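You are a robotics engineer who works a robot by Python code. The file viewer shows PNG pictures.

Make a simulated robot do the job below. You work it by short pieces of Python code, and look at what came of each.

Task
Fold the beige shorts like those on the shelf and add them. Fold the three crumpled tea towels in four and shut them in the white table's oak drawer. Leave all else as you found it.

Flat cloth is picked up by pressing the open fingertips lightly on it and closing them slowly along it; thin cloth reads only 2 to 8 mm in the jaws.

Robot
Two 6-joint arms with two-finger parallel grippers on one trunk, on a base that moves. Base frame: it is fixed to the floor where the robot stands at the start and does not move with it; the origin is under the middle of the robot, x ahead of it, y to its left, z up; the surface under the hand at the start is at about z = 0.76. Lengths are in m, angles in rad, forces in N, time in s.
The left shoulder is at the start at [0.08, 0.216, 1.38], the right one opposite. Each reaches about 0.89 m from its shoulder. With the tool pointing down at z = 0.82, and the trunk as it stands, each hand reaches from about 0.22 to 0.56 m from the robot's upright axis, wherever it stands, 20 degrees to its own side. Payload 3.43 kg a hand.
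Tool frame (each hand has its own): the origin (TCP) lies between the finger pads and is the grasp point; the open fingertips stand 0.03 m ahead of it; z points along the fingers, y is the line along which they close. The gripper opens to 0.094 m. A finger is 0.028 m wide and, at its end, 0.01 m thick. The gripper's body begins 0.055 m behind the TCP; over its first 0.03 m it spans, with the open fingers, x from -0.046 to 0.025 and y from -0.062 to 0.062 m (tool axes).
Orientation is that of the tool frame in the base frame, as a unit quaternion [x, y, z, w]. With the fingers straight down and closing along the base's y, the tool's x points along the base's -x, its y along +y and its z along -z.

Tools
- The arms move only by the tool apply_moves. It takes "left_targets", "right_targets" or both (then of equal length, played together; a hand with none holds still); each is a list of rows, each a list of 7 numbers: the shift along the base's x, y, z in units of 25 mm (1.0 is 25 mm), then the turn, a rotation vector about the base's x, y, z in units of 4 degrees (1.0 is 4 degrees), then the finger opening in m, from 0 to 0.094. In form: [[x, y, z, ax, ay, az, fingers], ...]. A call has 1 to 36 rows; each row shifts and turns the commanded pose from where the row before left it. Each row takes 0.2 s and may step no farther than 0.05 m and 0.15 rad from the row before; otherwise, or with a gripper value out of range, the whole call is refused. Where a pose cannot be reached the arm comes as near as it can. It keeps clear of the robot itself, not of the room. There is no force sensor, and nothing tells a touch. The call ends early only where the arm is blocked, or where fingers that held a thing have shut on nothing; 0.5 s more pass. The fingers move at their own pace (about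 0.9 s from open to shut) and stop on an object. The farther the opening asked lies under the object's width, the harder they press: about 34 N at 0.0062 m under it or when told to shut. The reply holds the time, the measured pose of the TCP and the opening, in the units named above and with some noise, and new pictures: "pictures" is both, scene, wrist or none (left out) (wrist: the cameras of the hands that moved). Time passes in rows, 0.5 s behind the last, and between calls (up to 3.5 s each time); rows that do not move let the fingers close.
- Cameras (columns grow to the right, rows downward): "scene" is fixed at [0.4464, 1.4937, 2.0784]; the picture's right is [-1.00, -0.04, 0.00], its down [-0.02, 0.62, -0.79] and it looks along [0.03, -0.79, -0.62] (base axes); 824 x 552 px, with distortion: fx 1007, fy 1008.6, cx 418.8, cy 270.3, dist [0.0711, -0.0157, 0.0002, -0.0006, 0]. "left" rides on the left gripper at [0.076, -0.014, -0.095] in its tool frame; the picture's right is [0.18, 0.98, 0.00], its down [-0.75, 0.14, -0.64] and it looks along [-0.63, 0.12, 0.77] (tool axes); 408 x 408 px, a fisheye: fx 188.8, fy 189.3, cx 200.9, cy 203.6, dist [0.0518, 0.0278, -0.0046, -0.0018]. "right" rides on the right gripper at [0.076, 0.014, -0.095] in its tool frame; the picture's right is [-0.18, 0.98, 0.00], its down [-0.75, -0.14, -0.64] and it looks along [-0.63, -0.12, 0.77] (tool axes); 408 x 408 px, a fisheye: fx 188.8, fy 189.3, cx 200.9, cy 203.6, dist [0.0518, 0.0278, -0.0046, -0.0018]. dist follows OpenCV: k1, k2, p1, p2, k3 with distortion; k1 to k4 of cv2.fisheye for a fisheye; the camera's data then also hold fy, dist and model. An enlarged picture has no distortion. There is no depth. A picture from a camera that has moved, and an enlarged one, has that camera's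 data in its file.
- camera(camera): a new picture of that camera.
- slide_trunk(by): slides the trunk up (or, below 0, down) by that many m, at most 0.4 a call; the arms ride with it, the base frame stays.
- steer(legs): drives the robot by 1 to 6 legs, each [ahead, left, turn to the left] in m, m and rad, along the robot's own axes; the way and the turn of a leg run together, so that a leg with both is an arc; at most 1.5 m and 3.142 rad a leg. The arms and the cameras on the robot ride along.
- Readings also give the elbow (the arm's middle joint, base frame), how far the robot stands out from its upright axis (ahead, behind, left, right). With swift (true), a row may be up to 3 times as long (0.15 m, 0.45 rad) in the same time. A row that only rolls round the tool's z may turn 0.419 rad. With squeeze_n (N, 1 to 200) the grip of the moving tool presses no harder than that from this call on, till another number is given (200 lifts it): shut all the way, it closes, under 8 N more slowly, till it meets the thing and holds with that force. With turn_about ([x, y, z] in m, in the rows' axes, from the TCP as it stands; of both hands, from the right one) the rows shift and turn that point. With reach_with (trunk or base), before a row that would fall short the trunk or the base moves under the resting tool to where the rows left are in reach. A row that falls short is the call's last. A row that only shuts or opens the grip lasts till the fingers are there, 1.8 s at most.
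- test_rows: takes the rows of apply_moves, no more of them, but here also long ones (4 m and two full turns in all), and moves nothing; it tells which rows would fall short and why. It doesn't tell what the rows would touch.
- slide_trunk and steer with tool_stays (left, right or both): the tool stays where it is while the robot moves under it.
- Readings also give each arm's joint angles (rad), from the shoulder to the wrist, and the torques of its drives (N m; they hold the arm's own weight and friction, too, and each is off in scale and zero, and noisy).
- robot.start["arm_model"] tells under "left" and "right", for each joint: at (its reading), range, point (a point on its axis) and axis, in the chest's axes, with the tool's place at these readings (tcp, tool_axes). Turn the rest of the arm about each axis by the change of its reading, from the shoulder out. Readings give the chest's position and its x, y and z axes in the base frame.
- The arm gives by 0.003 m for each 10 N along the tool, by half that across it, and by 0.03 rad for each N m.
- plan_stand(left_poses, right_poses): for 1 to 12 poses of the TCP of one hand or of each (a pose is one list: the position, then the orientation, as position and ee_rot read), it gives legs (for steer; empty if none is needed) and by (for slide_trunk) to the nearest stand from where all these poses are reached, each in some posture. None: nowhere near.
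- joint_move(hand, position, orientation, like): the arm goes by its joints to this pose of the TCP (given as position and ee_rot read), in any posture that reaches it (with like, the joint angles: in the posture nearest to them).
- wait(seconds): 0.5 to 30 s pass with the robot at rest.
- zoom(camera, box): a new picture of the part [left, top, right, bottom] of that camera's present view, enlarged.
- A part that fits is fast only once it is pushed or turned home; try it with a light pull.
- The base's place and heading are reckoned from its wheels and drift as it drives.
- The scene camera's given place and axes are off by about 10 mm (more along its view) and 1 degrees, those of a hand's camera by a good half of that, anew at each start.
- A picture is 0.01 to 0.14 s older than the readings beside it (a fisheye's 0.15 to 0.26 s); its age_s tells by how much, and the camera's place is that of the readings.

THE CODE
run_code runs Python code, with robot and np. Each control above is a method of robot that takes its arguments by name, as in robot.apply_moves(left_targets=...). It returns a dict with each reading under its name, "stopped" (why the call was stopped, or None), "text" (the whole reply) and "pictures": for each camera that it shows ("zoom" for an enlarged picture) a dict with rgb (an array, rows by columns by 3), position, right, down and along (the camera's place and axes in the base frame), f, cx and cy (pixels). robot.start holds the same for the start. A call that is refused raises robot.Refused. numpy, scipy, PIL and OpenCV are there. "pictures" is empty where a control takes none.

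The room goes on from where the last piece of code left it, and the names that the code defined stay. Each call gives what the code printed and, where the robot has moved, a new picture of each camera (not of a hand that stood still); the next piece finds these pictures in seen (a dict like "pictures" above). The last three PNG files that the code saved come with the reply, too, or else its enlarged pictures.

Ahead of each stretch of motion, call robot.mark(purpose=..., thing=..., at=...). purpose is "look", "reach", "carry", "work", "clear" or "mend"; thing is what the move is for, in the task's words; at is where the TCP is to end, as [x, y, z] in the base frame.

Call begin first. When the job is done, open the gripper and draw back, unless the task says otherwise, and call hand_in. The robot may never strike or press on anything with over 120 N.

Request:
begin()

```text
The code runs in /workdir/runs/start0.
t: 0.0
left_position: [0.4921, 0.0967, 0.9303]
left_ee_rot: [0.0, 1.0, 0.0, 0.0]
left_grip_width: 0.0941
left_joint angles: [-0.281, 0.246, 0.0, 1.752, 0.0, -1.998, 0.281]
left_joint torques: [0.76, 9.59, 0.43, 8.18, -0.07, -0.07, 0.1]
left_elbow: [0.199, 0.181, 1.037]
right_position: [0.5403, -0.2459, 0.899]
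right_ee_rot: [0.001, 1.0, -0.001, -0.003]
right_grip_width: 0.0941
right_joint angles: [0.065, 0.316, 0.0, 1.552, -0.002, -1.873, -0.063]
right_joint torques: [0.24, 13.99, 0.59, 7.23, 0.13, -0.02, -0.07]
right_elbow: [0.227, -0.225, 1.047]
trunk travel left (down, up): [-0.711, 0.129]
robot x, y, heading: [0.0017, -0.0007, 0.0]
stands out: [0.59, 0.33, 0.3, 0.31]
chest position: [0.0003, -0.0, 1.3796]
chest axes: [[1.0, 0.0, -0.0002], [0.0, 1.0, 0.0], [0.0002, 0.0, 1.0]]
at 0 s; pictures: scene, right, left
```

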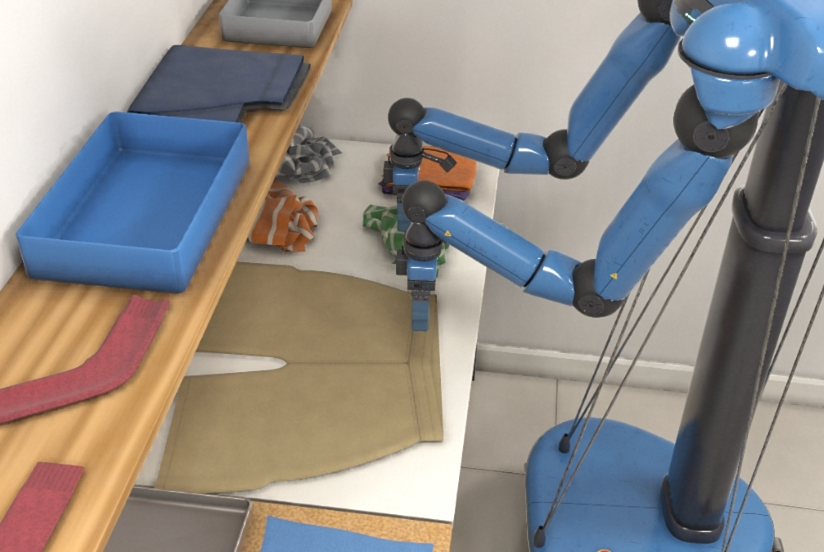

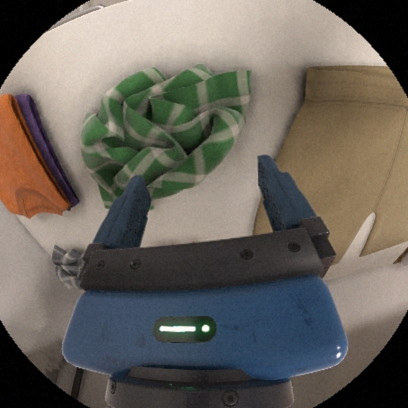

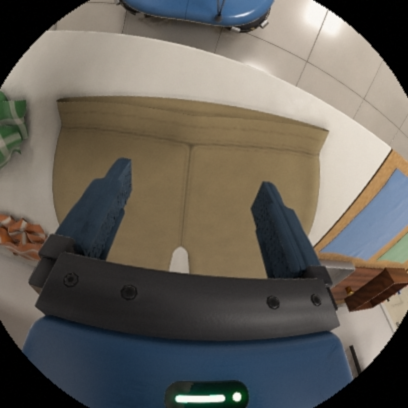

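```python
import numpy as np, cv2
from PIL import Image
s=robot.start
print(s.keys())
for k,v in s['pictures'].items():
    print(k,{kk:(vv if kk!='rgb' else vv.shape) for kk,vv in v.items()})
print(s['arm_model'])
print(s['text'])
z=robot.zoom(camera='scene',box=[110,20,330,170])
print(z.keys()); print({kk:(vv if kk!='rgb' else vv.shape) for kk,vv in z['pictures']['zoom'].items()})
z=robot.zoom(camera='scene',box=[230,100,510,290])
z=robot.zoom(camera='scene',box=[110,230,510,552])
```

```text
dict_keys(['stopped', 'text', 't', 'left_position', 'left_ee_rot', 'left_grip_width', 'left_joint angles', 'left_joint torques', 'left_elbow', 'right_position', 'right_ee_rot', 'right_grip_width', 'right_joint angles', 'right_joint torques', 'right_elbow', 'trunk travel left (down, up)', 'robot x, y, heading', 'stands out', 'chest position', 'chest axes', 'pictures', 'arm_model'])
scene {'position': array([0.4464, 1.4937, 2.0784]), 'right': array([-0.9993, -0.038 ,  0.    ]), 'down': array([-0.0234,  0.6157, -0.7877]), 'along': array([ 0.0299, -0.7871, -0.6161]), 'f': 1007.0, 'cx': 418.8, 'cy': 270.3, 'fy': 1008.6, 'dist': array([ 0.0711, -0.0157,  0.0002, -0.0006,  0.    ]), 'model': 'radial', 'age_s': 0.028, 'rgb': (552, 824, 3)}
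right {'position': array([ 0.4639, -0.2312,  0.993 ]), 'right': array([ 0.1858,  0.9825, -0.002 ]), 'down': array([ 0.7557, -0.1417,  0.6394]), 'along': array([ 0.628 , -0.1203, -0.7689]), 'f': 188.8, 'cx': 200.9, 'cy': 203.6, 'fy': 189.3, 'dist': array([ 0.0518,  0.0278, -0.0046, -0.0018]), 'model': 'fisheye', 'age_s': 0.209, 'rgb': (408, 408, 3)}
left {'position': array([0.4158, 0.083 , 1.0255]), 'right': array([-1.842e-01,  9.829e-01, -5.000e-04]), 'down': array([0.7521, 0.1413, 0.6436]), 'along': array([ 0.6327,  0.1182, -0.7653]), 'f': 188.8, 'cx': 200.9, 'cy': 203.6, 'fy': 189.3, 'dist': array([ 0.0518,  0.0278, -0.0046, -0.0018]), 'model': 'fisheye', 'age_s': 0.182, 'rgb': (408, 408, 3)}
{'left': {'at': [-0.28117, 0.24627, 0.0, 1.75301, -0.00035, -1.99858, 0.28082], 'range': [[-1.8675, 1.8675], [-1.15192, 2.16421], [0.0, 0.0], [0.03491, 2.56563], [-2.86234, 2.86234], [-2.00713, 2.00713], [-3.00197, 3.00197]], 'point': [[0.0797, 0.2157, 0.1021], [0.0797, 0.2157, 0.0002], [0.1052, 0.2083, -0.1052], [0.1992, 0.1812, -0.3422], [0.3027, 0.1513, -0.3336], [0.4914, 0.0968, -0.2439], [0.4915, 0.0968, -0.3139]], 'axis': [[-0.0002, 0.0, 1.0], [-0.2774, -0.9607, 0.0], [0.0, 0.0, 0.0], [-0.2774, -0.9607, 0.0], [-0.8738, 0.2523, -0.4157], [-0.2773, -0.9608, -0.0003], [-0.001, 0.0, 1.0]], 'slides': [False, False, False, False, False, False, False], 'tcp': [0.4916, 0.0968, -0.4489], 'tool_axes': [[-1.0, 0.0001, -0.001], [0.0001, 1.0, 0.0], [0.001, 0.0, -1.0]]}, 'right': {'at': [0.06493, 0.31538, 0.0, 1.55247, -0.0014, -1.87309, -0.06353], 'range': [[-1.8675, 1.8675], [-1.15192, 2.16421], [0.0, 0.0], [0.03491, 2.56563], [-2.86234, 2.86234], [-2.00713, 2.00713], [-3.00197, 3.00197]], 'point': [[0.0797, -0.2156, 0.1021], [0.0797, -0.2156, 0.0002], [0.1134, -0.2178, -0.1031], [0.2271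, -0.2252, -0.3328], [0.3348, -0.2322, -0.3384], [0.5409, -0.2456, -0.2751], [0.5405, -0.2457, -0.3451]], 'axis': [[0.0002, 0.0, -1.0], [-0.065, -0.9979, 0.0], [0.0, 0.0, 0.0], [-0.065, -0.9979, 0.0], [0.9541, -0.0621, 0.293], [-0.0654, -0.9979, 0.0014], [-0.005, -0.001, -1.0]], 'slides': [False, False, False, False, False, False, False], 'tcp': [0.5398, -0.2458, -0.4801], 'tool_axes': [[-1.0, 0.002, 0.005], [0.002, 1.0, -0.0011], [-0.005, -0.001, -1.0]]}}
t: 0.0
left_position: [0.4921, 0.0967, 0.9303]
left_ee_rot: [0.0, 1.0, 0.0, 0.0]
left_grip_width: 0.0941
left_joint angles: [-0.281, 0.246, 0.0, 1.752, 0.0, -1.998, 0.281]
left_joint torques: [0.76, 9.59, 0.43, 8.18, -0.07, -0.07, 0.1]
left_elbow: [0.199, 0.181, 1.037]
right_position: [0.5403, -0.2459, 0.899]
right_ee_rot: [0.001, 1.0, -0.001, -0.003]
right_grip_width: 0.0941
right_joint angles: [0.065, 0.316, 0.0, 1.552, -0.002, -1.873, -0.063]
right_joint torques: [0.24, 13.99, 0.59, 7.23, 0.13, -0.02, -0.07]
right_elbow: [0.227, -0.225, 1.047]
trunk travel left (down, up): [-0.711, 0.129]
robot x, y, heading: [0.0017, -0.0007, 0.0]
stands out: [0.59, 0.33, 0.3, 0.31]
chest position: [0.0003, -0.0, 1.3796]
chest axes: [[1.0, 0.0, -0.0002], [0.0, 1.0, 0.0], [0.0002, 0.0, 1.0]]
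dict_keys(['stopped', 'text', '3.68 times; it has an f, cx and cy of its own', 'pictures'])
{'position': array([0.4464, 1.4937, 2.0784]), 'right': array([-0.9993, -0.038 ,  0.    ]), 'down': array([-0.0234,  0.6157, -0.7877]), 'along': array([ 0.0299, -0.7871, -0.6161]), 'f': 3705.6, 'cx': 1138.3, 'cy': 915.2, 'age_s': 0.028, 'rgb': (549, 824, 3)}
at 0 s; pictures: 002_zoom.png, 003_zoom.png, 004_zoom.png
```

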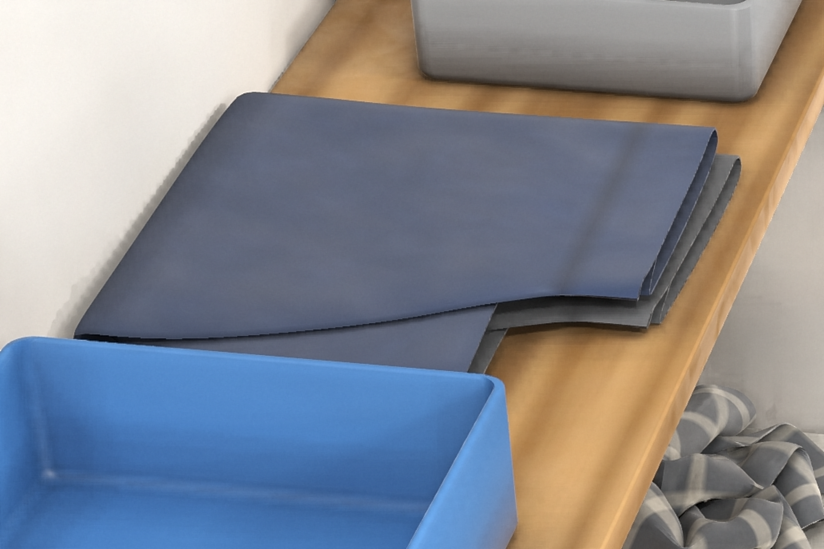

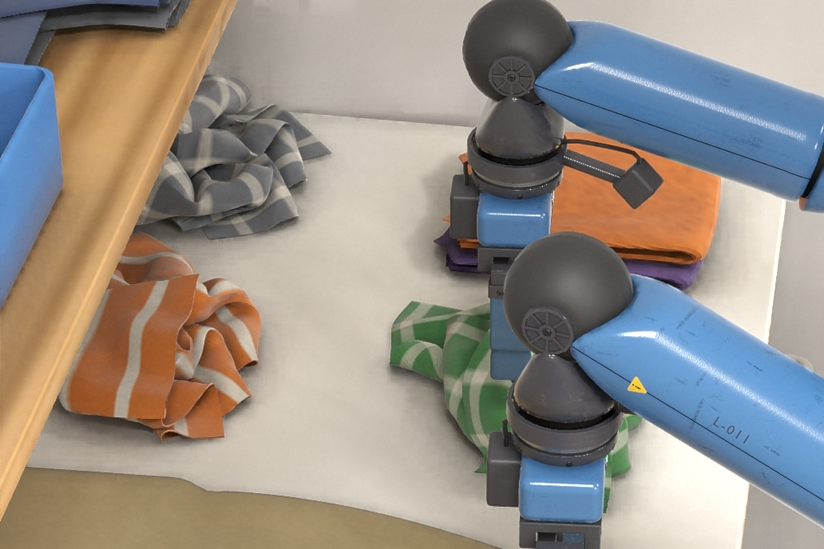

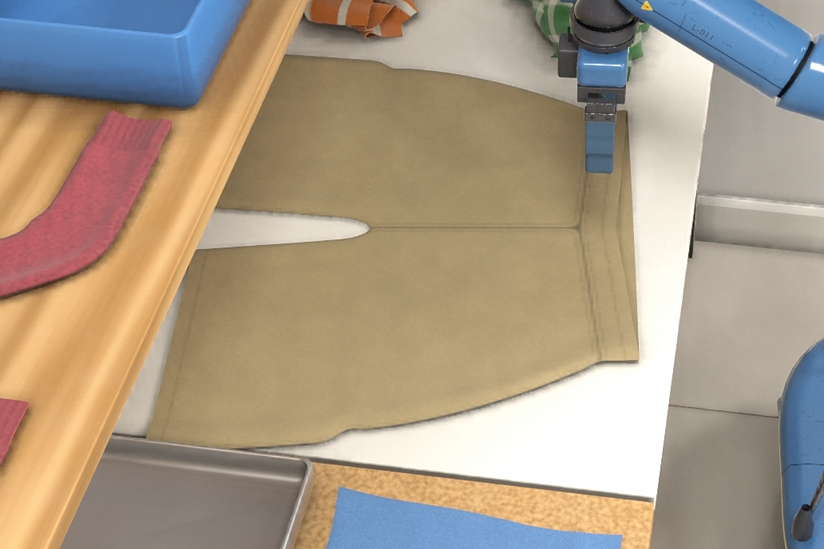

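```python
from scipy.spatial.transform import Rotation as Rot
def Rcam(c): return np.array([c['right'],c['down'],c['along']])
def ray(c,uv):
    uv=np.atleast_2d(np.array(uv,float))
    K=np.array([[c['f'],0,c['cx']],[0,c.get('fy',c['f']),c['cy']],[0,0,1]])
    if c.get('model')=='fisheye':
        x=(uv[:,0]-c['cx'])/c['f']; y=(uv[:,1]-c['cy'])/c['fy']
        td=np.hypot(x,y); k=c['dist']; th=td.copy()
        for _ in range(30):
            f=th*(1+k[0]*th**2+k[1]*th**4+k[2]*th**6+k[3]*th**8)-td
            df=1+3*k[0]*th**2+5*k[1]*th**4+7*k[2]*th**6+9*k[3]*th**8
            th-=f/df
        s_=np.sin(th)/np.maximum(td,1e-9)
        d=np.c_[x*s_,y*s_,np.cos(th)]
    else:
        p=cv2.undistortPoints(uv.reshape(-1,1,2),K,np.array(c.get('dist',np.zeros(5)),float)).reshape(-1,2)
        d=np.c_[p,np.ones(len(p))]
    d=d@Rcam(c); return d/np.linalg.norm(d,axis=1,keepdims=True)
def onz(c,uv,z):
    d=ray(c,uv); t=(z-c['position'][2])/d[:,2]; return c['position']+d*t[:,None]
def proj(c,P):
    P=np.atleast_2d(np.array(P,float)); q=(P-c['position'])@Rcam(c).T
    if c.get('model')=='fisheye':
        r=np.hypot(q[:,0],q[:,1]); th=np.arctan2(r,q[:,2]); k=c['dist']
        td=th*(1+k[0]*th**2+k[1]*th**4+k[2]*th**6+k[3]*th**8)
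        td=np.where(th>1.5,10,td)
        return np.c_[c['cx']+c['f']*td*q[:,0]/np.maximum(r,1e-9),c['cy']+c['fy']*td*q[:,1]/np.maximum(r,1e-9)]
    x=q[:,0]/q[:,2]; y=q[:,1]/q[:,2]; k=np.array(c.get('dist',np.zeros(5)),float); r2=x*x+y*y
    rad=1+k[0]*r2+k[1]*r2**2+k[4]*r2**3
    xd=x*rad+2*k[2]*x*y+k[3]*(r2+2*x*x); yd=y*rad+k[2]*(r2+2*y*y)+2*k[3]*x*y
    out=np.c_[c['cx']+c['f']*xd,c['cy']+c.get('fy',c['f'])*yd]
    out[q[:,2]<=0]=-1000
    return out
def tri(obs):
    A=np.zeros((3,3));b=np.zeros(3);L=[]
    for c,uv in obs:
        d=ray(c,uv)[0];M=np.eye(3)-np.outer(d,d);A+=M;b+=M@c['position'];L.append((M,c['position']))
    p=np.linalg.solve(A,b); return p,[float(np.linalg.norm(M@(p-o))) for M,o in L]
def top(c,z,xr,yr,res=0.001,name=None,grid=0.05,pts=None):
    # picture: up = +x, left = +y
    xs=np.arange(xr[1],xr[0],-res); ys=np.arange(yr[1],yr[0],-res)
    Y,X=np.meshgrid(ys,xs); P=np.c_[X.ravel(),Y.ravel(),np.full(X.size,z)]
    uv=proj(c,P).astype(np.float32)
    im=cv2.remap(np.ascontiguousarray(c['rgb']),uv[:,0].reshape(X.shape),uv[:,1].reshape(X.shape),cv2.INTER_CUBIC)
    if grid:
        ov=im.copy()
        gx=np.arange(np.ceil(xr[0]/grid-1e-6),np.floor(xr[1]/grid+1e-6)+1)*grid
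        gy=np.arange(np.ceil(yr[0]/grid-1e-6),np.floor(yr[1]/grid+1e-6)+1)*grid
        for x in gx:
            r=int(round((xr[1]-x)/res)); cv2.line(ov,(0,r),(im.shape[1],r),(0,255,255),1)
        for y in gy:
            q=int(round((yr[1]-y)/res)); cv2.line(ov,(q,0),(q,im.shape[0]),(0,255,255),1)
        im=cv2.addWeighted(im,0.75,ov,0.25,0)
        for x in gx:
            r=int(round((xr[1]-x)/res)); cv2.putText(im,'%.2f'%x,(1,r-2),0,0.38,(255,0,0),1,cv2.LINE_AA)
        for y in gy:
            q=int(round((yr[1]-y)/res)); cv2.putText(im,'%.2f'%y,(q+1,11),0,0.38,(255,0,0),1,cv2.LINE_AA)
    if pts is not None:
        for p in pts: cv2.circle(im,(int((yr[1]-p[1])/res),int((xr[1]-p[0])/res)),4,(255,0,255),1)
    if name: Image.fromarray(im).save(name)
    return im
def zoom(cam,box): return robot.zoom(camera=cam,box=list(box))['pictures']['zoom']
def cam(n): return robot.camera(camera=n)['pictures'][n]
np.set_printoptions(precision=4,suppress=True,linewidth=150)
S0=s['pictures']['scene'];L0=s['pictures']['left'];R0=s['pictures']['right']
top(S0,0.76,(0.3,1.1),(-0.85,0.65),0.00125,'a.png',0.1)
a=top(L0,0.76,(0.3,1.1),(-0.85,0.65),0.00125,'b.png',0.1)
a=top(R0,0.76,(0.3,1.1),(-0.85,0.65),0.00125,'c.png',0.1)
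```

```text
at 0 s; pictures: a.png, b.png, c.png
```

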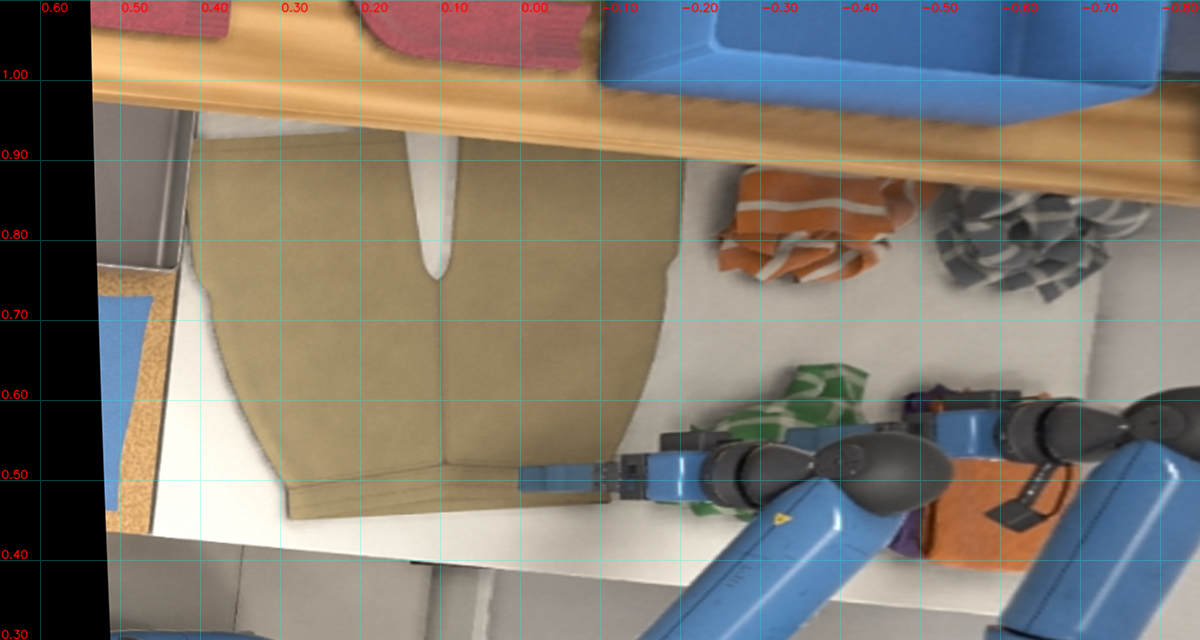

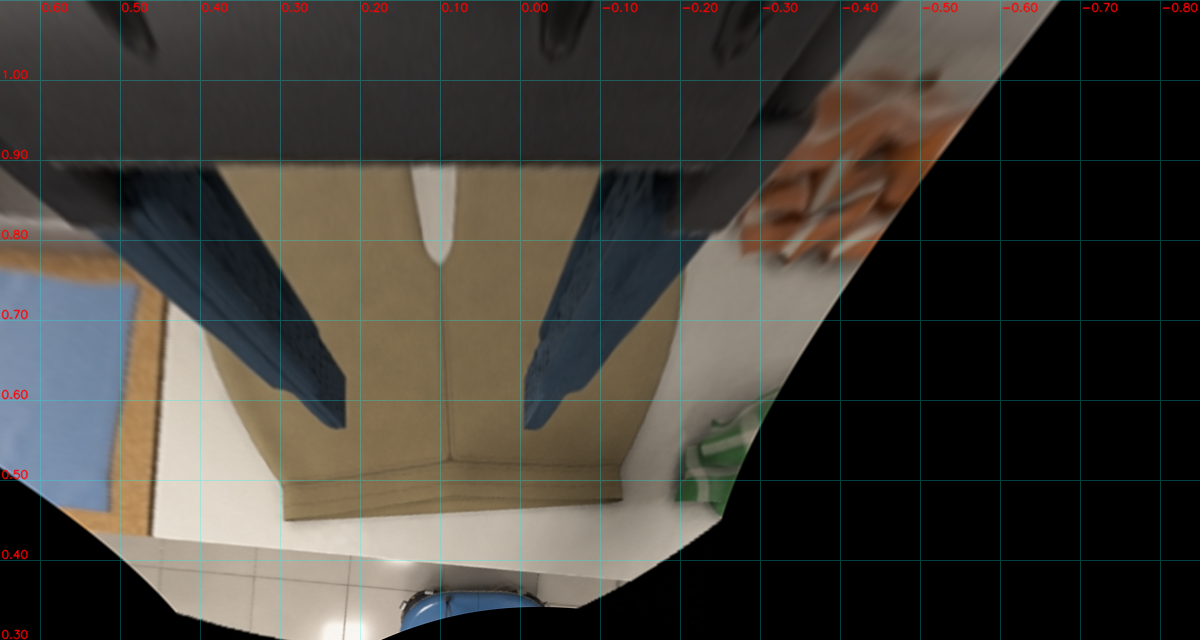

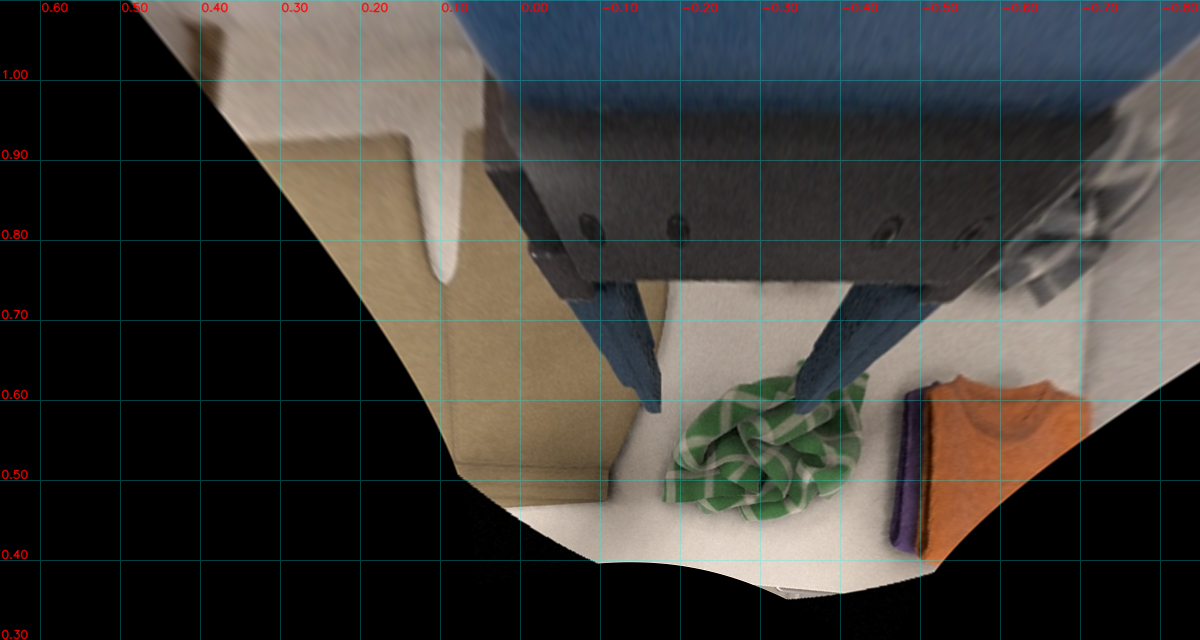

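```python
z1=zoom('scene',[210,45,320,130])
z2=zoom('scene',[430,130,560,420])
z3=zoom('right',[0,0,200,130])
```

```text
at 0 s; pictures: 005_zoom.png, 006_zoom.png, 007_zoom.png
```

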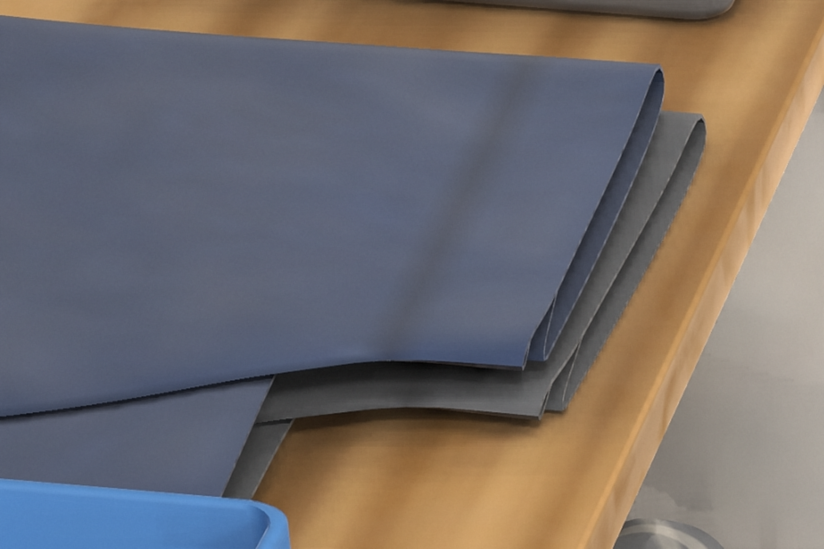

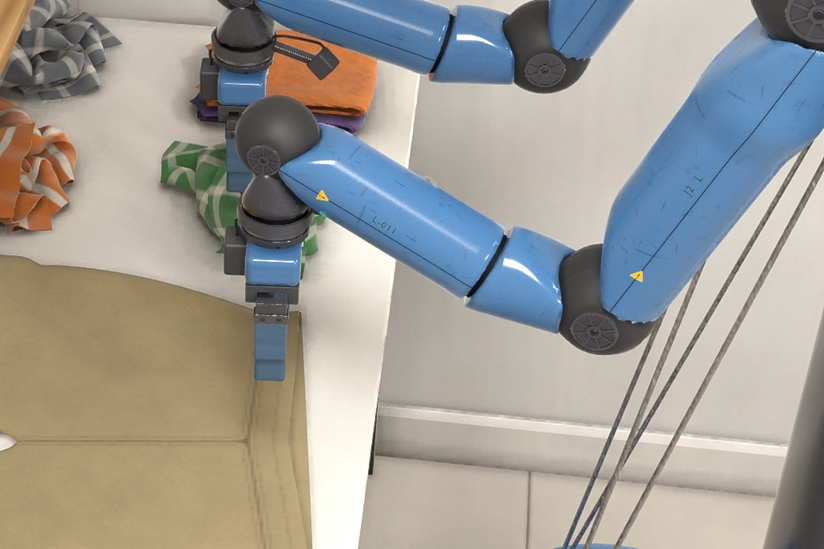

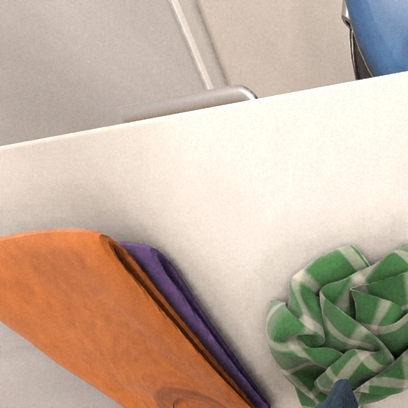

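```python
z1=zoom('right',[0,230,140,408])
z2=zoom('right',[280,210,408,390])
z3=zoom('left',[290,200,408,380])
for z in (z1,z2,z3): print({kk:(vv if kk!='rgb' else vv.shape) for kk,vv in z.items()})
```

```text
{'position': array([ 0.4639, -0.2312,  0.993 ]), 'right': array([ 0.1858,  0.9825, -0.002 ]), 'down': array([ 0.7557, -0.1417,  0.6394]), 'along': array([ 0.628 , -0.1203, -0.7689]), 'f': 204.0, 'cx': 437.2, 'cy': -29.6, 'age_s': 0.209, 'rgb': (408, 408, 3)}
{'position': array([ 0.4639, -0.2312,  0.993 ]), 'right': array([ 0.1858,  0.9825, -0.002 ]), 'down': array([ 0.7557, -0.1417,  0.6394]), 'along': array([ 0.628 , -0.1203, -0.7689]), 'f': 193.5, 'cx': -7.1, 'cy': -7.1, 'age_s': 0.209, 'rgb': (408, 408, 3)}
{'position': array([0.4158, 0.083 , 1.0255]), 'right': array([-0.1842,  0.9829, -0.0005]), 'down': array([0.7521, 0.1413, 0.6436]), 'along': array([ 0.6327,  0.1182, -0.7653]), 'f': 187.8, 'cx': 5.1, 'cy': 5.1, 'age_s': 0.182, 'rgb': (408, 408, 3)}
at 0 s; pictures: 008_zoom.png, 009_zoom.png, 010_zoom.png
```

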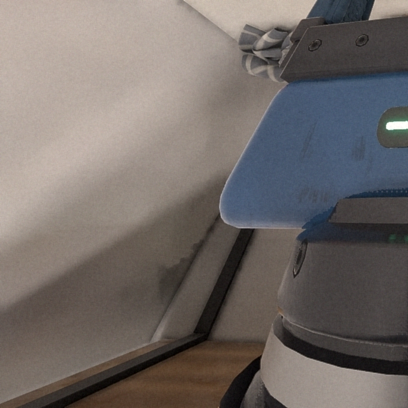

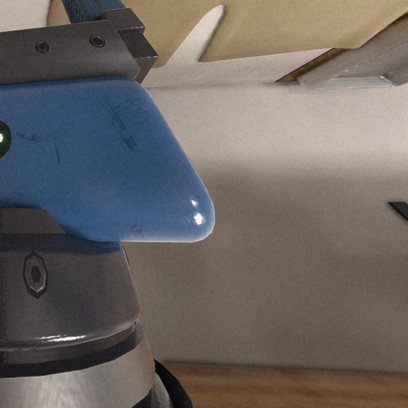

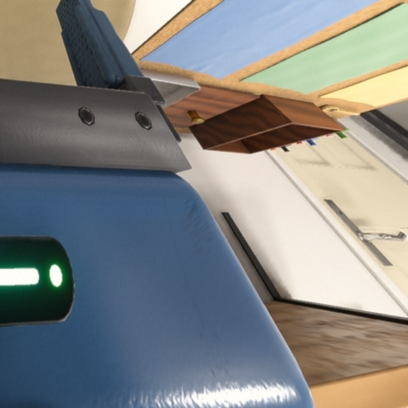

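```python
print('front edge scene',onz(S0,[(453,521),(470,380),(486,262),(498,165)],0.76))
print('wall foot',onz(z2,[(200,88),(270,88),(400,87)],0.76))
ang=np.radians(-5.3); U=np.array([np.cos(ang),np.sin(ang),0]);V=np.array([-np.sin(ang),np.cos(ang),0]);Z=np.array([0,0,1.])
def T(p): p=np.array(p,float); return np.stack([p@U,p@V,p[...,2]],-1)
def B(u,v,z): return u*U+v*V+z*Z
def onu(c,uv,u):
    d=ray(c,uv); t=(u-c['position']@U)/(d@U); return c['position']+d*t[:,None]
print(T(onz(S0,[(453,521),(470,380),(486,262),(498,165)],0.76)))
w=T(onz(z2,[(200,88),(270,88),(400,87)],0.76));print(w)
for uw in (1.05,1.08,1.1):
    print(uw,'shelf under',T(onu(z2,[(160,362),(280,367),(405,374)],uw)))
    print(T(onu(z1,[(215,341),(260,341),(205,336),(252,230)],uw)))
    print(T(onu(z3,[(275,300),(408,322),(224,213)],uw)))
    print('scene wall/shelf',T(onu(S0,[(0,289),(20,262),(184,44),(214,2)],uw)))
for h in (1.1,1.15,1.2,1.25):
    print(h,'front edge top',T(onz(S0,[(352,2),(300,113),(200,340),(103,550)],h)))
    print('left cam',T(onz(z3,[(310,386),(405,365)],h-0.02)))
```

```text
front edge scene [[ 0.4306  0.4598  0.76  ]
 [ 0.4024  0.1369  0.76  ]
 [ 0.3673 -0.225   0.76  ]
 [ 0.3324 -0.6157  0.76  ]]
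wall foot [[1.0751 0.2083 0.76  ]
 [1.1084 0.3886 0.76  ]
 [1.1629 0.7155 0.76  ]]
[[ 0.3863  0.4976  0.76  ]
 [ 0.3881  0.1735  0.76  ]
 [ 0.3865 -0.1901  0.76  ]
 [ 0.3878 -0.5824  0.76  ]]
[[1.0513 0.3067 0.76  ]
 [1.0677 0.4893 0.76  ]
 [1.0918 0.8199 0.76  ]]
1.05 shelf under [[ 1.05   -0.0151  1.1098]
 [ 1.05    0.1335  1.1096]
 [ 1.05    0.2762  1.1105]]
[[ 1.05   -0.563   1.1093]
 [ 1.05   -0.495   1.1079]
 [ 1.05   -0.5816  1.1061]
 [ 1.05   -0.5799  1.0103]]
[[1.05   1.0015 1.1396]
 [1.05   1.4331 1.1872]
 [1.05   1.0049 0.9946]]
scene wall/shelf [[ 1.05    0.4809  1.1563]
 [ 1.05    0.4166  1.1561]
 [ 1.05   -0.3567  1.1418]
 [ 1.05   -0.5755  1.1408]]
1.08 shelf under [[ 1.08   -0.006   1.116 ]
 [ 1.08    0.1505  1.1158]
 [ 1.08    0.3007  1.1167]]
[[ 1.08   -0.5829  1.1154]
 [ 1.08   -0.5113  1.114 ]
 [ 1.08   -0.6025  1.112 ]
 [ 1.08   -0.6006  1.0112]]
[[1.08   1.0425 1.1449]
 [1.08   1.4943 1.1947]
 [1.08   1.0461 0.9932]]
scene wall/shelf [[ 1.08    0.4386  1.1191]
 [ 1.08    0.3717  1.1188]
 [ 1.08   -0.4328  1.104 ]
 [ 1.08   -0.6604  1.103 ]]
1.1 shelf under [[1.1    0.0001 1.1201]
 [1.1    0.1618 1.1199]
 [1.1    0.317  1.1209]]
[[ 1.1    -0.5961  1.1195]
 [ 1.1    -0.5221  1.118 ]
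 [ 1.1    -0.6164  1.116 ]
 [ 1.1    -0.6145  1.0118]]
[[1.1    1.0698 1.1484]
 [1.1    1.535  1.1998]
 [1.1    1.0735 0.9923]]
scene wall/shelf [[ 1.1     0.4104  1.0943]
 [ 1.1     0.3418  1.094 ]
 [ 1.1    -0.4835  1.0788]
 [ 1.1    -0.717   1.0778]]
1.1 front edge top [[ 0.7604 -0.7134  1.1   ]
 [ 0.7656 -0.1775  1.1   ]
 [ 0.7612  0.4911  1.1   ]
 [ 0.7624  0.8543  1.1   ]]
left cam [[0.5748 0.3397 1.08  ]
 [0.575  0.4276 1.08  ]]
1.15 front edge top [[ 0.7372 -0.5989  1.15  ]
 [ 0.7421 -0.0903  1.15  ]
 [ 0.738   0.5441  1.15  ]
 [ 0.7391  0.8887  1.15  ]]
left cam [[0.7293 0.5404 1.13  ]
 [0.7298 0.7088 1.13  ]]
1.2 front edge top [[ 0.714  -0.4843  1.2   ]
 [ 0.7186 -0.0032  1.2   ]
 [ 0.7147  0.5971  1.2   ]
 [ 0.7158  0.9232  1.2   ]]
left cam [[0.8838 0.741  1.18  ]
 [0.8845 0.99   1.18  ]]
1.25 front edge top [[ 0.6908 -0.3697  1.25  ]
 [ 0.6952  0.084   1.25  ]
 [ 0.6915  0.6502  1.25  ]
 [ 0.6925  0.9576  1.25  ]]
left cam [[1.0383 0.9416 1.23  ]
 [1.0392 1.2712 1.23  ]]
at 0 s; pictures: none, as the robot has not moved
```

```python
def topT(c,z,ur,vr,res=0.001,name=None,grid=0.05,pts=None):
    c2=dict(c)
    for k in ('position','right','down','along'): c2[k]=T(c[k])
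    return top(c2,z,ur,vr,res,name,grid,pts)
zp=zoom('scene',[110,20,330,170])
topT(zp,1.165,(0.68,1.12),(-0.5,0.1),0.0007,'a.png',0.05)
print('pile top', T(onz(zp,[(243,93),(716,128),(637,299),(77,333),(497,303)],1.17)))
print('lower', T(onz(zp,[(497,305),(472,372),(740,157),(645,330),(507,331),(484,373)],1.15)))
print('bins',T(onz(zp,[(420,75),(750,102),(516,535)],1.14)), T(onz(zp,[(15,338),(502,380)],1.22)))
zs=zoom('scene',[110,230,510,552])
topT(zs,0.76,(0.35,1.05),(-0.25,0.6),0.001,'b.png',0.05)
```

```text
pile top [[ 1.0472 -0.2932  1.17  ]
 [ 0.7772 -0.285   1.17  ]
 [ 0.7745 -0.0911  1.17  ]
 [ 1.0428 -0.0207  1.17  ]
 [ 0.8436 -0.0779  1.17  ]]
lower [[ 0.8549 -0.1112  1.15  ]
 [ 0.849  -0.0424  1.15  ]
 [ 0.7666 -0.2918  1.15  ]
 [ 0.7731 -0.0955  1.15  ]
 [ 0.8426 -0.0853  1.15  ]
 [ 0.8427 -0.0422  1.15  ]]
bins [[ 0.9776 -0.3896  1.14  ]
 [ 0.7807 -0.3798  1.14  ]
 [ 0.7925  0.0879  1.14  ]] [[1.0294 0.0729 1.22  ]
 [0.7924 0.0814 1.22  ]]
at 0 s; pictures: a.png, b.png
```

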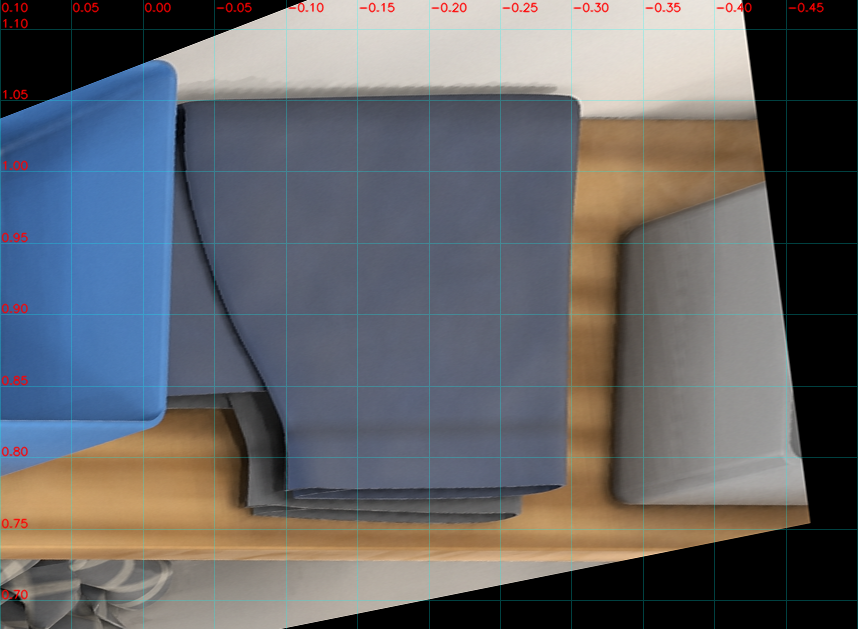

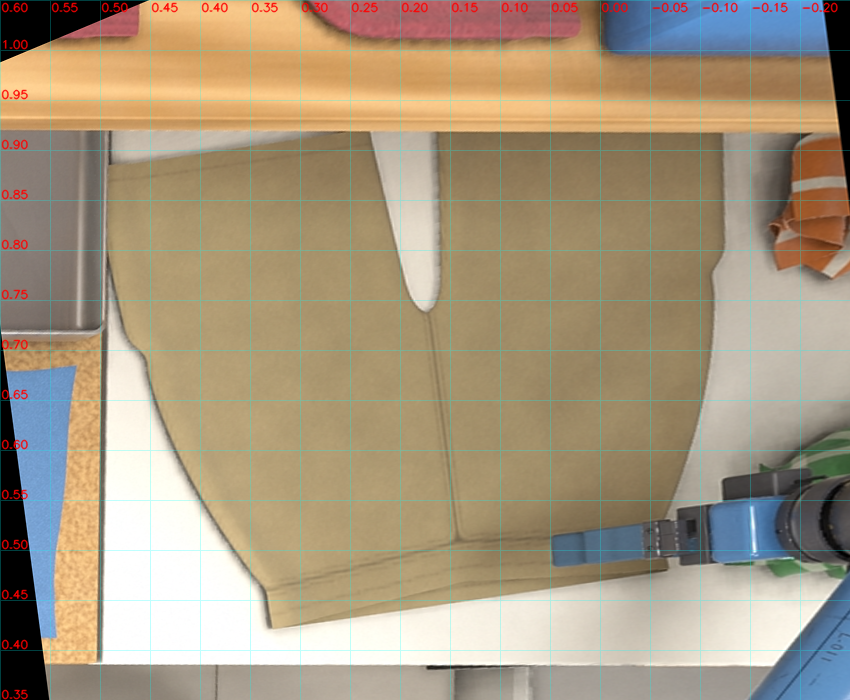

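```python
def tile(ims,name,ncol=2,step=50):
    out=[]
    for im in ims:
        im=np.ascontiguousarray(im['rgb'] if isinstance(im,dict) else im).copy()
        if step:
            for x in range(0,im.shape[1],step): cv2.line(im,(x,0),(x,5),(255,0,0),1); cv2.putText(im,str(x),(x+1,14),0,0.33,(255,0,0),1)
            for y in range(step,im.shape[0],step): cv2.line(im,(0,y),(5,y),(255,0,0),1); cv2.putText(im,str(y),(6,y+3),0,0.33,(255,0,0),1)
        out.append(im)
    H=max(i.shape[0] for i in out);W=max(i.shape[1] for i in out)
    nr=(len(out)+ncol-1)//ncol; big=np.zeros((H*nr,W*ncol,3),np.uint8)
    for k,i in enumerate(out): big[(k//ncol)*H:(k//ncol)*H+i.shape[0],(k%ncol)*W:(k%ncol)*W+i.shape[1]]=i
    Image.fromarray(big).save(name)
def up(c,name,k=3):
    im=cv2.resize(np.ascontiguousarray(c['rgb']),None,fx=k,fy=k,interpolation=cv2.INTER_CUBIC)
    Image.fromarray(im).save(name)
up(L0,'a.png');up(R0,'b.png')
zc=zoom('scene',[340,90,640,450]); Image.fromarray(cv2.resize(zc['rgb'],None,fx=2,fy=2,interpolation=cv2.INTER_CUBIC)).save('c.png'); print(zc['rgb'].shape,zc['f'],zc['cx'],zc['cy'])
```

```text
(549, 824, 3) 1542.9 303.3 275.0
at 0 s; pictures: a.png, b.png, c.png
```

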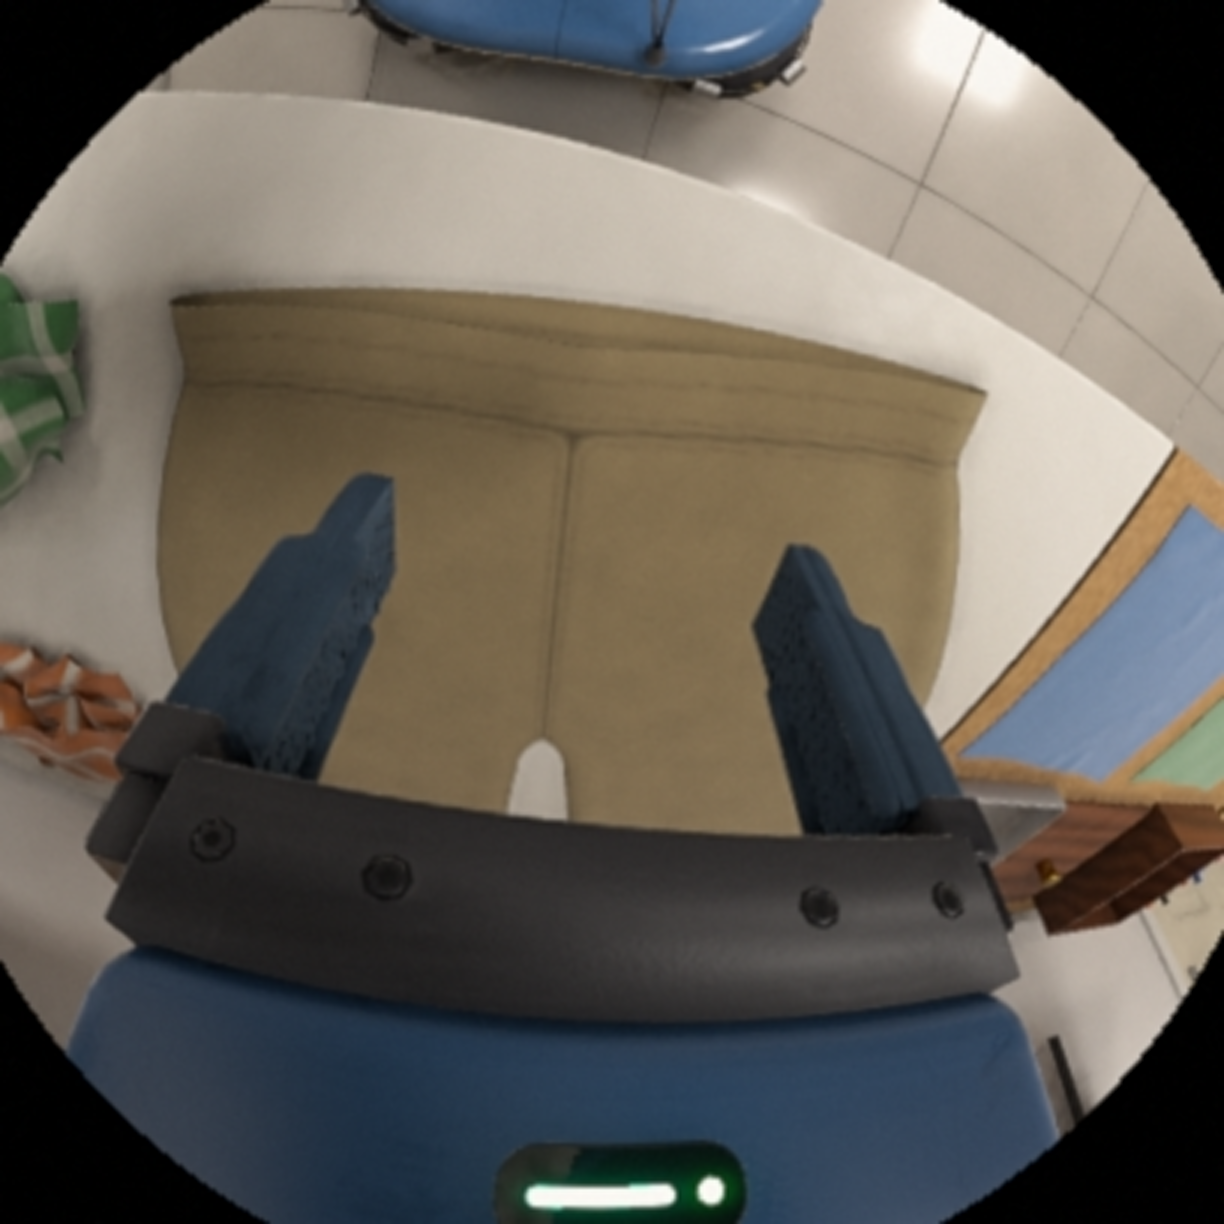

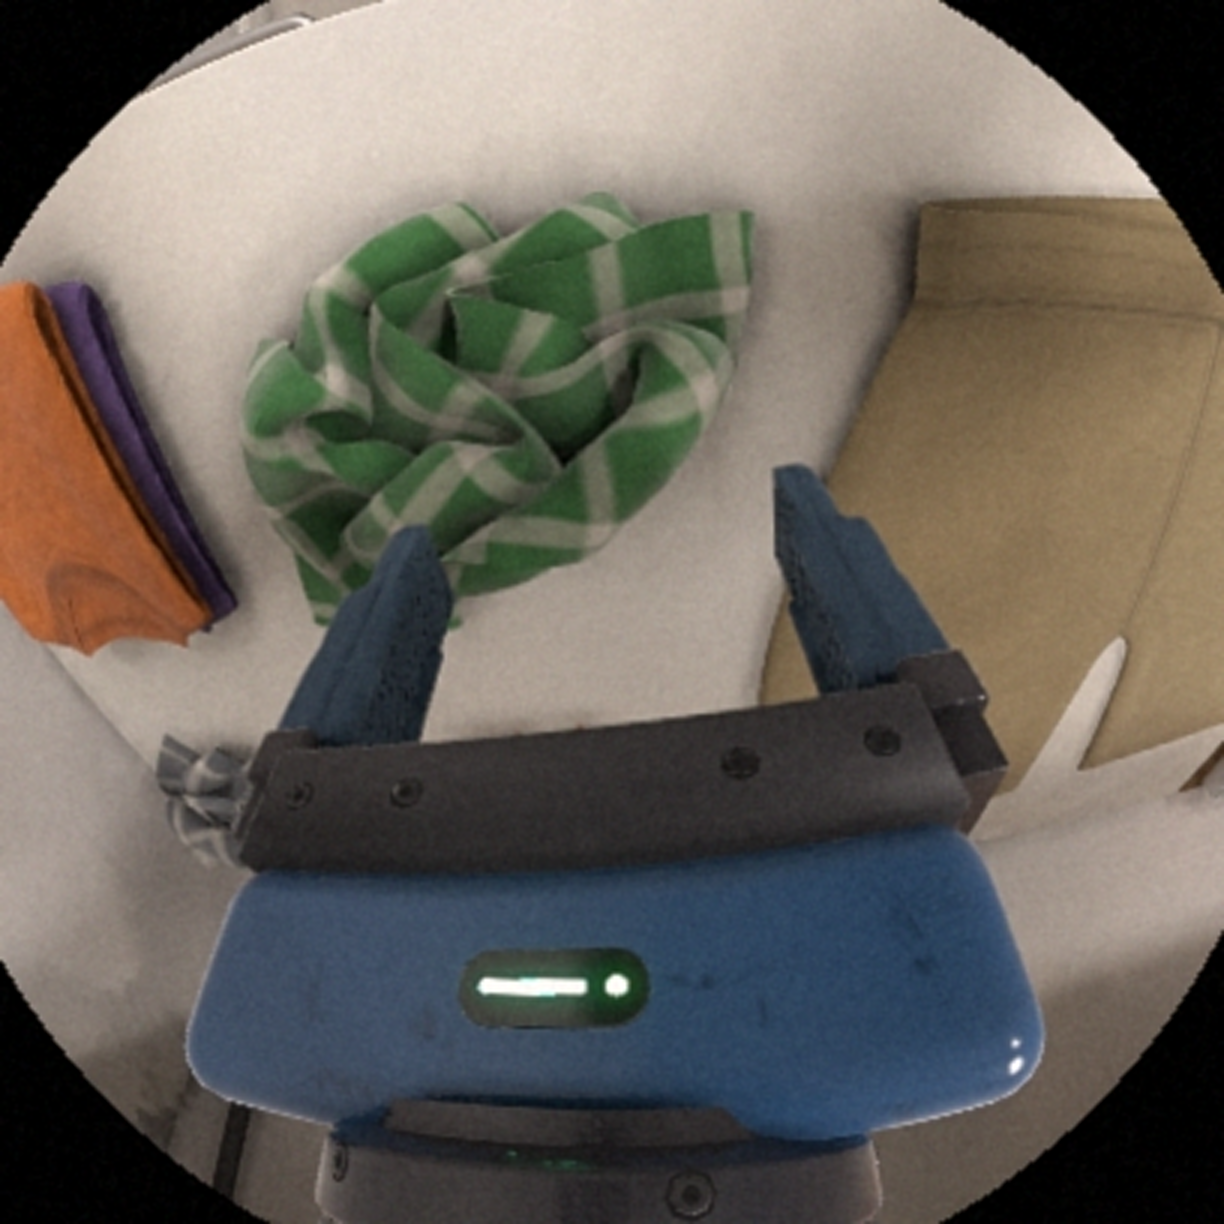

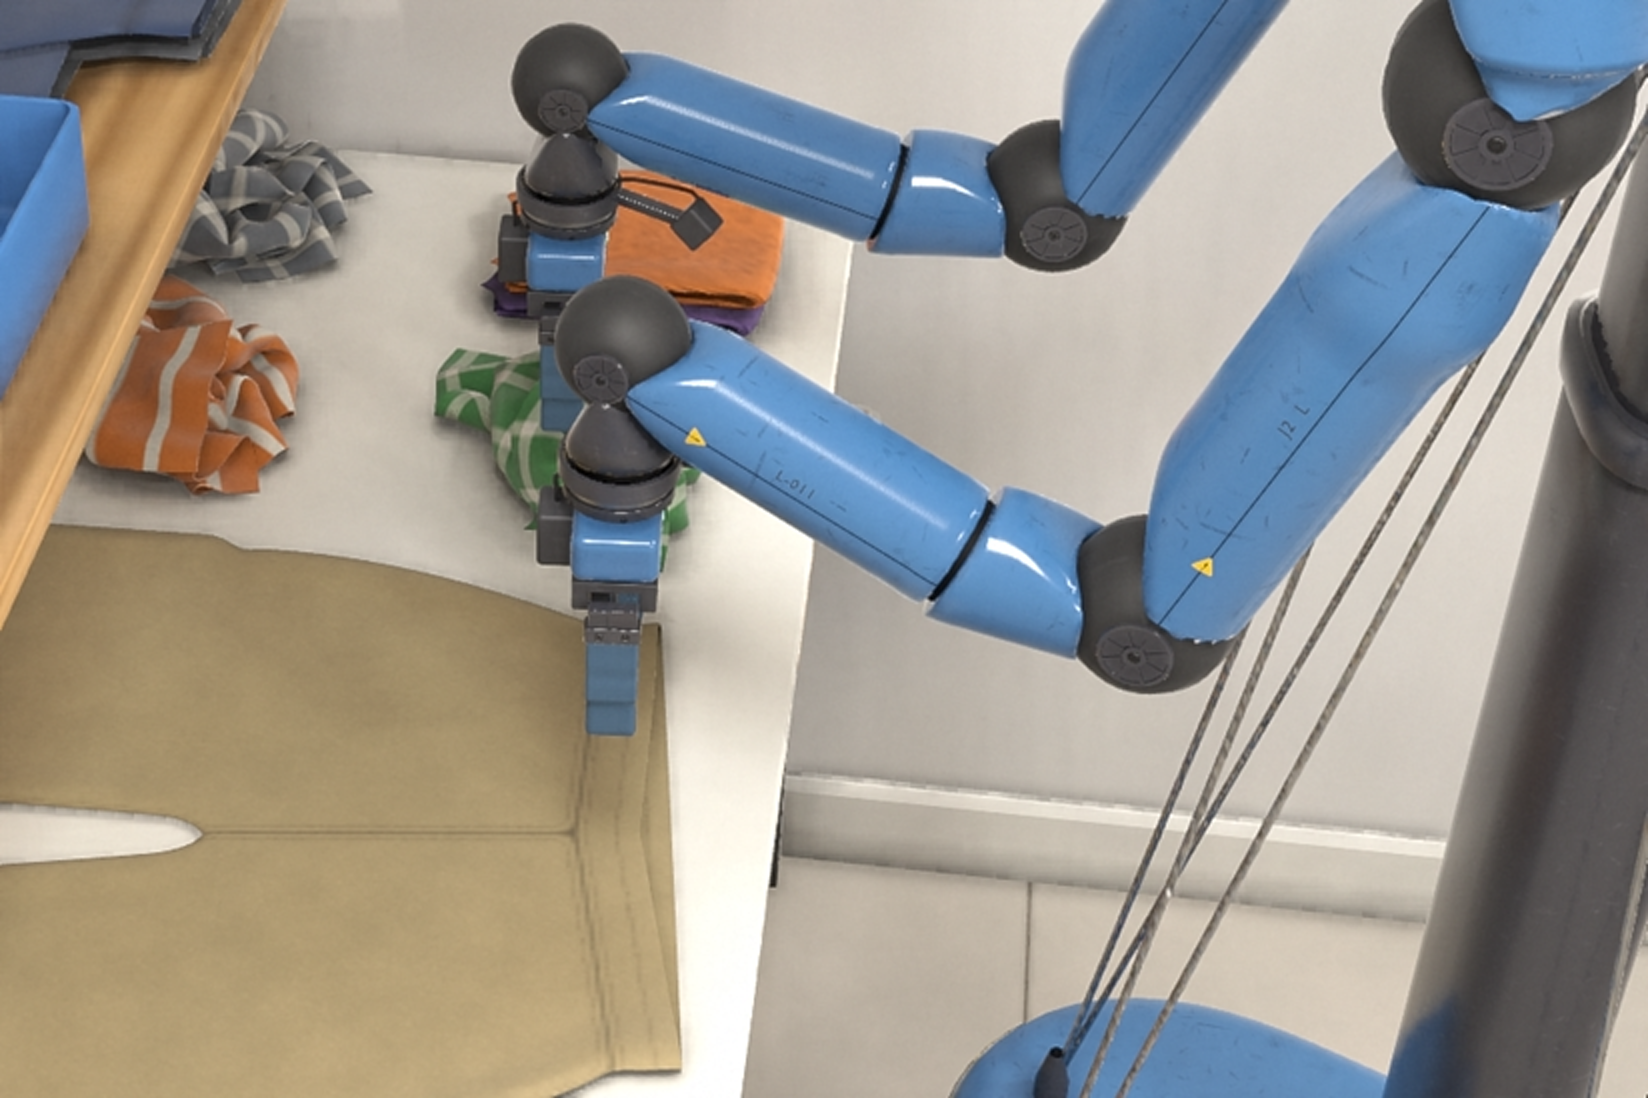

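```python
from scipy.optimize import least_squares
def u3(p): return ((p[0]+.5)/3-.5,(p[1]+.5)/3-.5)
def u2(p): return ((p[0]+.5)/2-.5,(p[1]+.5)/2-.5)
def adj(c,d):
    # d: shift and turn in the camera's own axes
    R=Rcam(c); c2=dict(c); c2['position']=c['position']+np.array(d[:3])@R
    R2=Rot.from_rotvec(d[3:6]).as_matrix().T@R
    c2['right'],c2['down'],c2['along']=R2; return c2
def toolpt(r,h,p): return np.array(r[h+'_position'])+Rot.from_quat(r[h+'_ee_rot']).apply(p)
AM=s['arm_model']; ch=np.array(s['chest position'])
known=[(zc,'S',u2((624,344)),ch+AM['left']['point'][5]),(zc,'S',u2((569,80)),ch+AM['right']['point'][5]),
 (zc,'S',u2((1163,604)),ch+AM['left']['point'][3]),(zc,'S',u2((1058,196)),ch+AM['right']['point'][3]),
 (zc,'S',u2((1510,88)),ch+AM['left']['point'][1]),(zc,'S',u2((611,734)),toolpt(s,'left',[0,0.057,0.03])),
 (L0,'L',u3((392,480)),toolpt(s,'left',[.014,-.047,.03])),(L0,'L',u3((395,568)),toolpt(s,'left',[-.014,-.047,.03])),
 (L0,'L',u3((787,545)),toolpt(s,'left',[.014,.047,.03])),(L0,'L',u3((753,625)),toolpt(s,'left',[-.014,.047,.03])),
 (R0,'R',u3((430,527)),toolpt(s,'right',[.014,-.047,.03])),(R0,'R',u3((453,598)),toolpt(s,'right',[-.014,-.047,.03])),
 (R0,'R',u3((774,468)),toolpt(s,'right',[.014,.047,.03])),(R0,'R',u3((776,555)),toolpt(s,'right',[-.014,.047,.03]))]
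for c,k,uv,P in known: print(k,np.round(proj(c,P)[0]-uv,1))
feat={'wr':(0.003,[(L0,'L',u3((172,300))),(R0,'R',u3((922,205))),(zc,'S',u2((660,625)))]),
 'wl':(0.003,[(L0,'L',u3((986,393))),(zc,'S',u2((681,1071)))]),
 'sj':(0.005,[(L0,'L',u3((574,437))),(R0,'R',u3((1217,320))),(zc,'S',u2((574,832)))]),
 'cr':(0.003,[(L0,'L',u3((543,738))),(R0,'R',u3((1121,637))),(zc,'S',u2((202,833)))]),
 'tc':(0.0,[(L0,'L',u3((1173,445))),(S0,'S',(453,521))])}
edge=[(L0,'L',u3(p)) for p in [(150,92),(400,104),(650,163),(900,260),(1100,385)]]+[(R0,'R',u3(p)) for p in [(150,92),(300,32)]]+[(zc,'S',u2(p)) for p in [(851,245),(813,540),(745,1095)]]
names=list(feat)
def res(x):
    D={'S':x[0:6],'L':x[6:12],'R':x[12:18]}; zt=x[18]; a,u0=x[19:21]; r=[]
    r+=list(x[0:3]/np.array([.01,.01,.02]))+list(x[3:6]/.015)+list(x[6:9]/.005)+list(x[9:12]/.01)+list(x[12:15]/.005)+list(x[15:18]/.01)+[(zt-.76)/.006]
    for c,k,uv,P in known: r+=list((proj(adj(c,D[k]),P)[0]-uv)/(2 if k=='S' else 1.2))
    for i,n in enumerate(names):
        P=np.array([x[21+2*i],x[22+2*i],zt+feat[n][0]])
        for c,k,uv in feat[n][1]: r+=list((proj(adj(c,D[k]),P)[0]-uv)/(1.2 if k=='S' else .7))
    for c,k,uv in edge:
        p=onz(adj(c,D[k]),uv,zt)[0]; r.append((p[0]*np.cos(a)+p[1]*np.sin(a)-u0)/.0025)
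    return np.array(r)
x0=np.r_[np.zeros(18),.76,ang,.387,np.concatenate([onz(feat[n][1][0][0],feat[n][1][0][2],.76)[0][:2] for n in names])]
o=least_squares(res,x0); x=o.x
print(o.cost,len(o.fun)); print(x[:18].reshape(3,6)); print('zt',x[18],np.degrees(x[19]),x[20]); print(dict(zip(names,x[21:].reshape(-1,2))))
print(np.sqrt(np.diag(np.linalg.inv(o.jac.T@o.jac)))[18:21]); print(np.round(o.fun,1))
```

```text
S [-1.3 -5.5]
S [-3.4 -4.2]
S [ -3.4 -10.4]
S [ -4.2 -10.1]
S [ -2.5 -15.6]
S [ 2.6 -3.5]
L [10.3 -8.7]
L [ 9.1 -6.8]
L [ 0.5 -9.9]
L [ 0.  -9.1]
R [-4.8 -1.9]
R [-0.5  1.8]
R [ 3.1 -2.8]
R [ 2.6 -0.5]
35.27555640214697 83
[[ 0.0008 -0.0136 -0.001  -0.0047 -0.0008 -0.0158]
 [ 0.0014 -0.0084  0.0086 -0.0038  0.015   0.0036]
 [-0.0029  0.0016 -0.0081  0.0063  0.0152  0.0098]]
zt 0.7623286893680812 -4.6312383352349045 0.3853173685162413
{'wr': array([ 0.4705, -0.1043]), 'wl': array([0.4459, 0.2876]), 'sj': array([0.5177, 0.0929]), 'cr': array([0.7477, 0.1078]), 'tc': array([0.4258, 0.452 ])}
[0.0013 0.0039 0.0012]
[ 0.1 -1.4 -0.1 -0.3 -0.1 -1.1  0.3 -1.7  1.7 -0.4  1.5  0.4 -0.6  0.3 -1.6  0.6  1.5  1.   0.4  0.4 -0.   0.5 -0.5 -1.8 -0.3 -0.4 -1.6  0.8 -0.5
  0.8  0.5  0.8 -0.5  0.7  2.1 -0.3 -1.2 -1.4 -0.  -1.1 -0.6  1.7  1.5  0.  -1.  -0.2 -0.6  0.7 -0.6 -1.6  0.9  0.7  2.8 -0.4 -0.2  0.   0.6 -0.7
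 -0.2  2.4  0.8  0.3 -1.1  0.2  1.  -0.4 -0.8  0.2 -0.1  0.8  0.  -0.5 -0.7  0.3 -0.1  0.4 -0.3  0.3  0.1  0.8 -0.6 -0.3 -0.7]
at 0 s; pictures: none, as the robot has not moved
```

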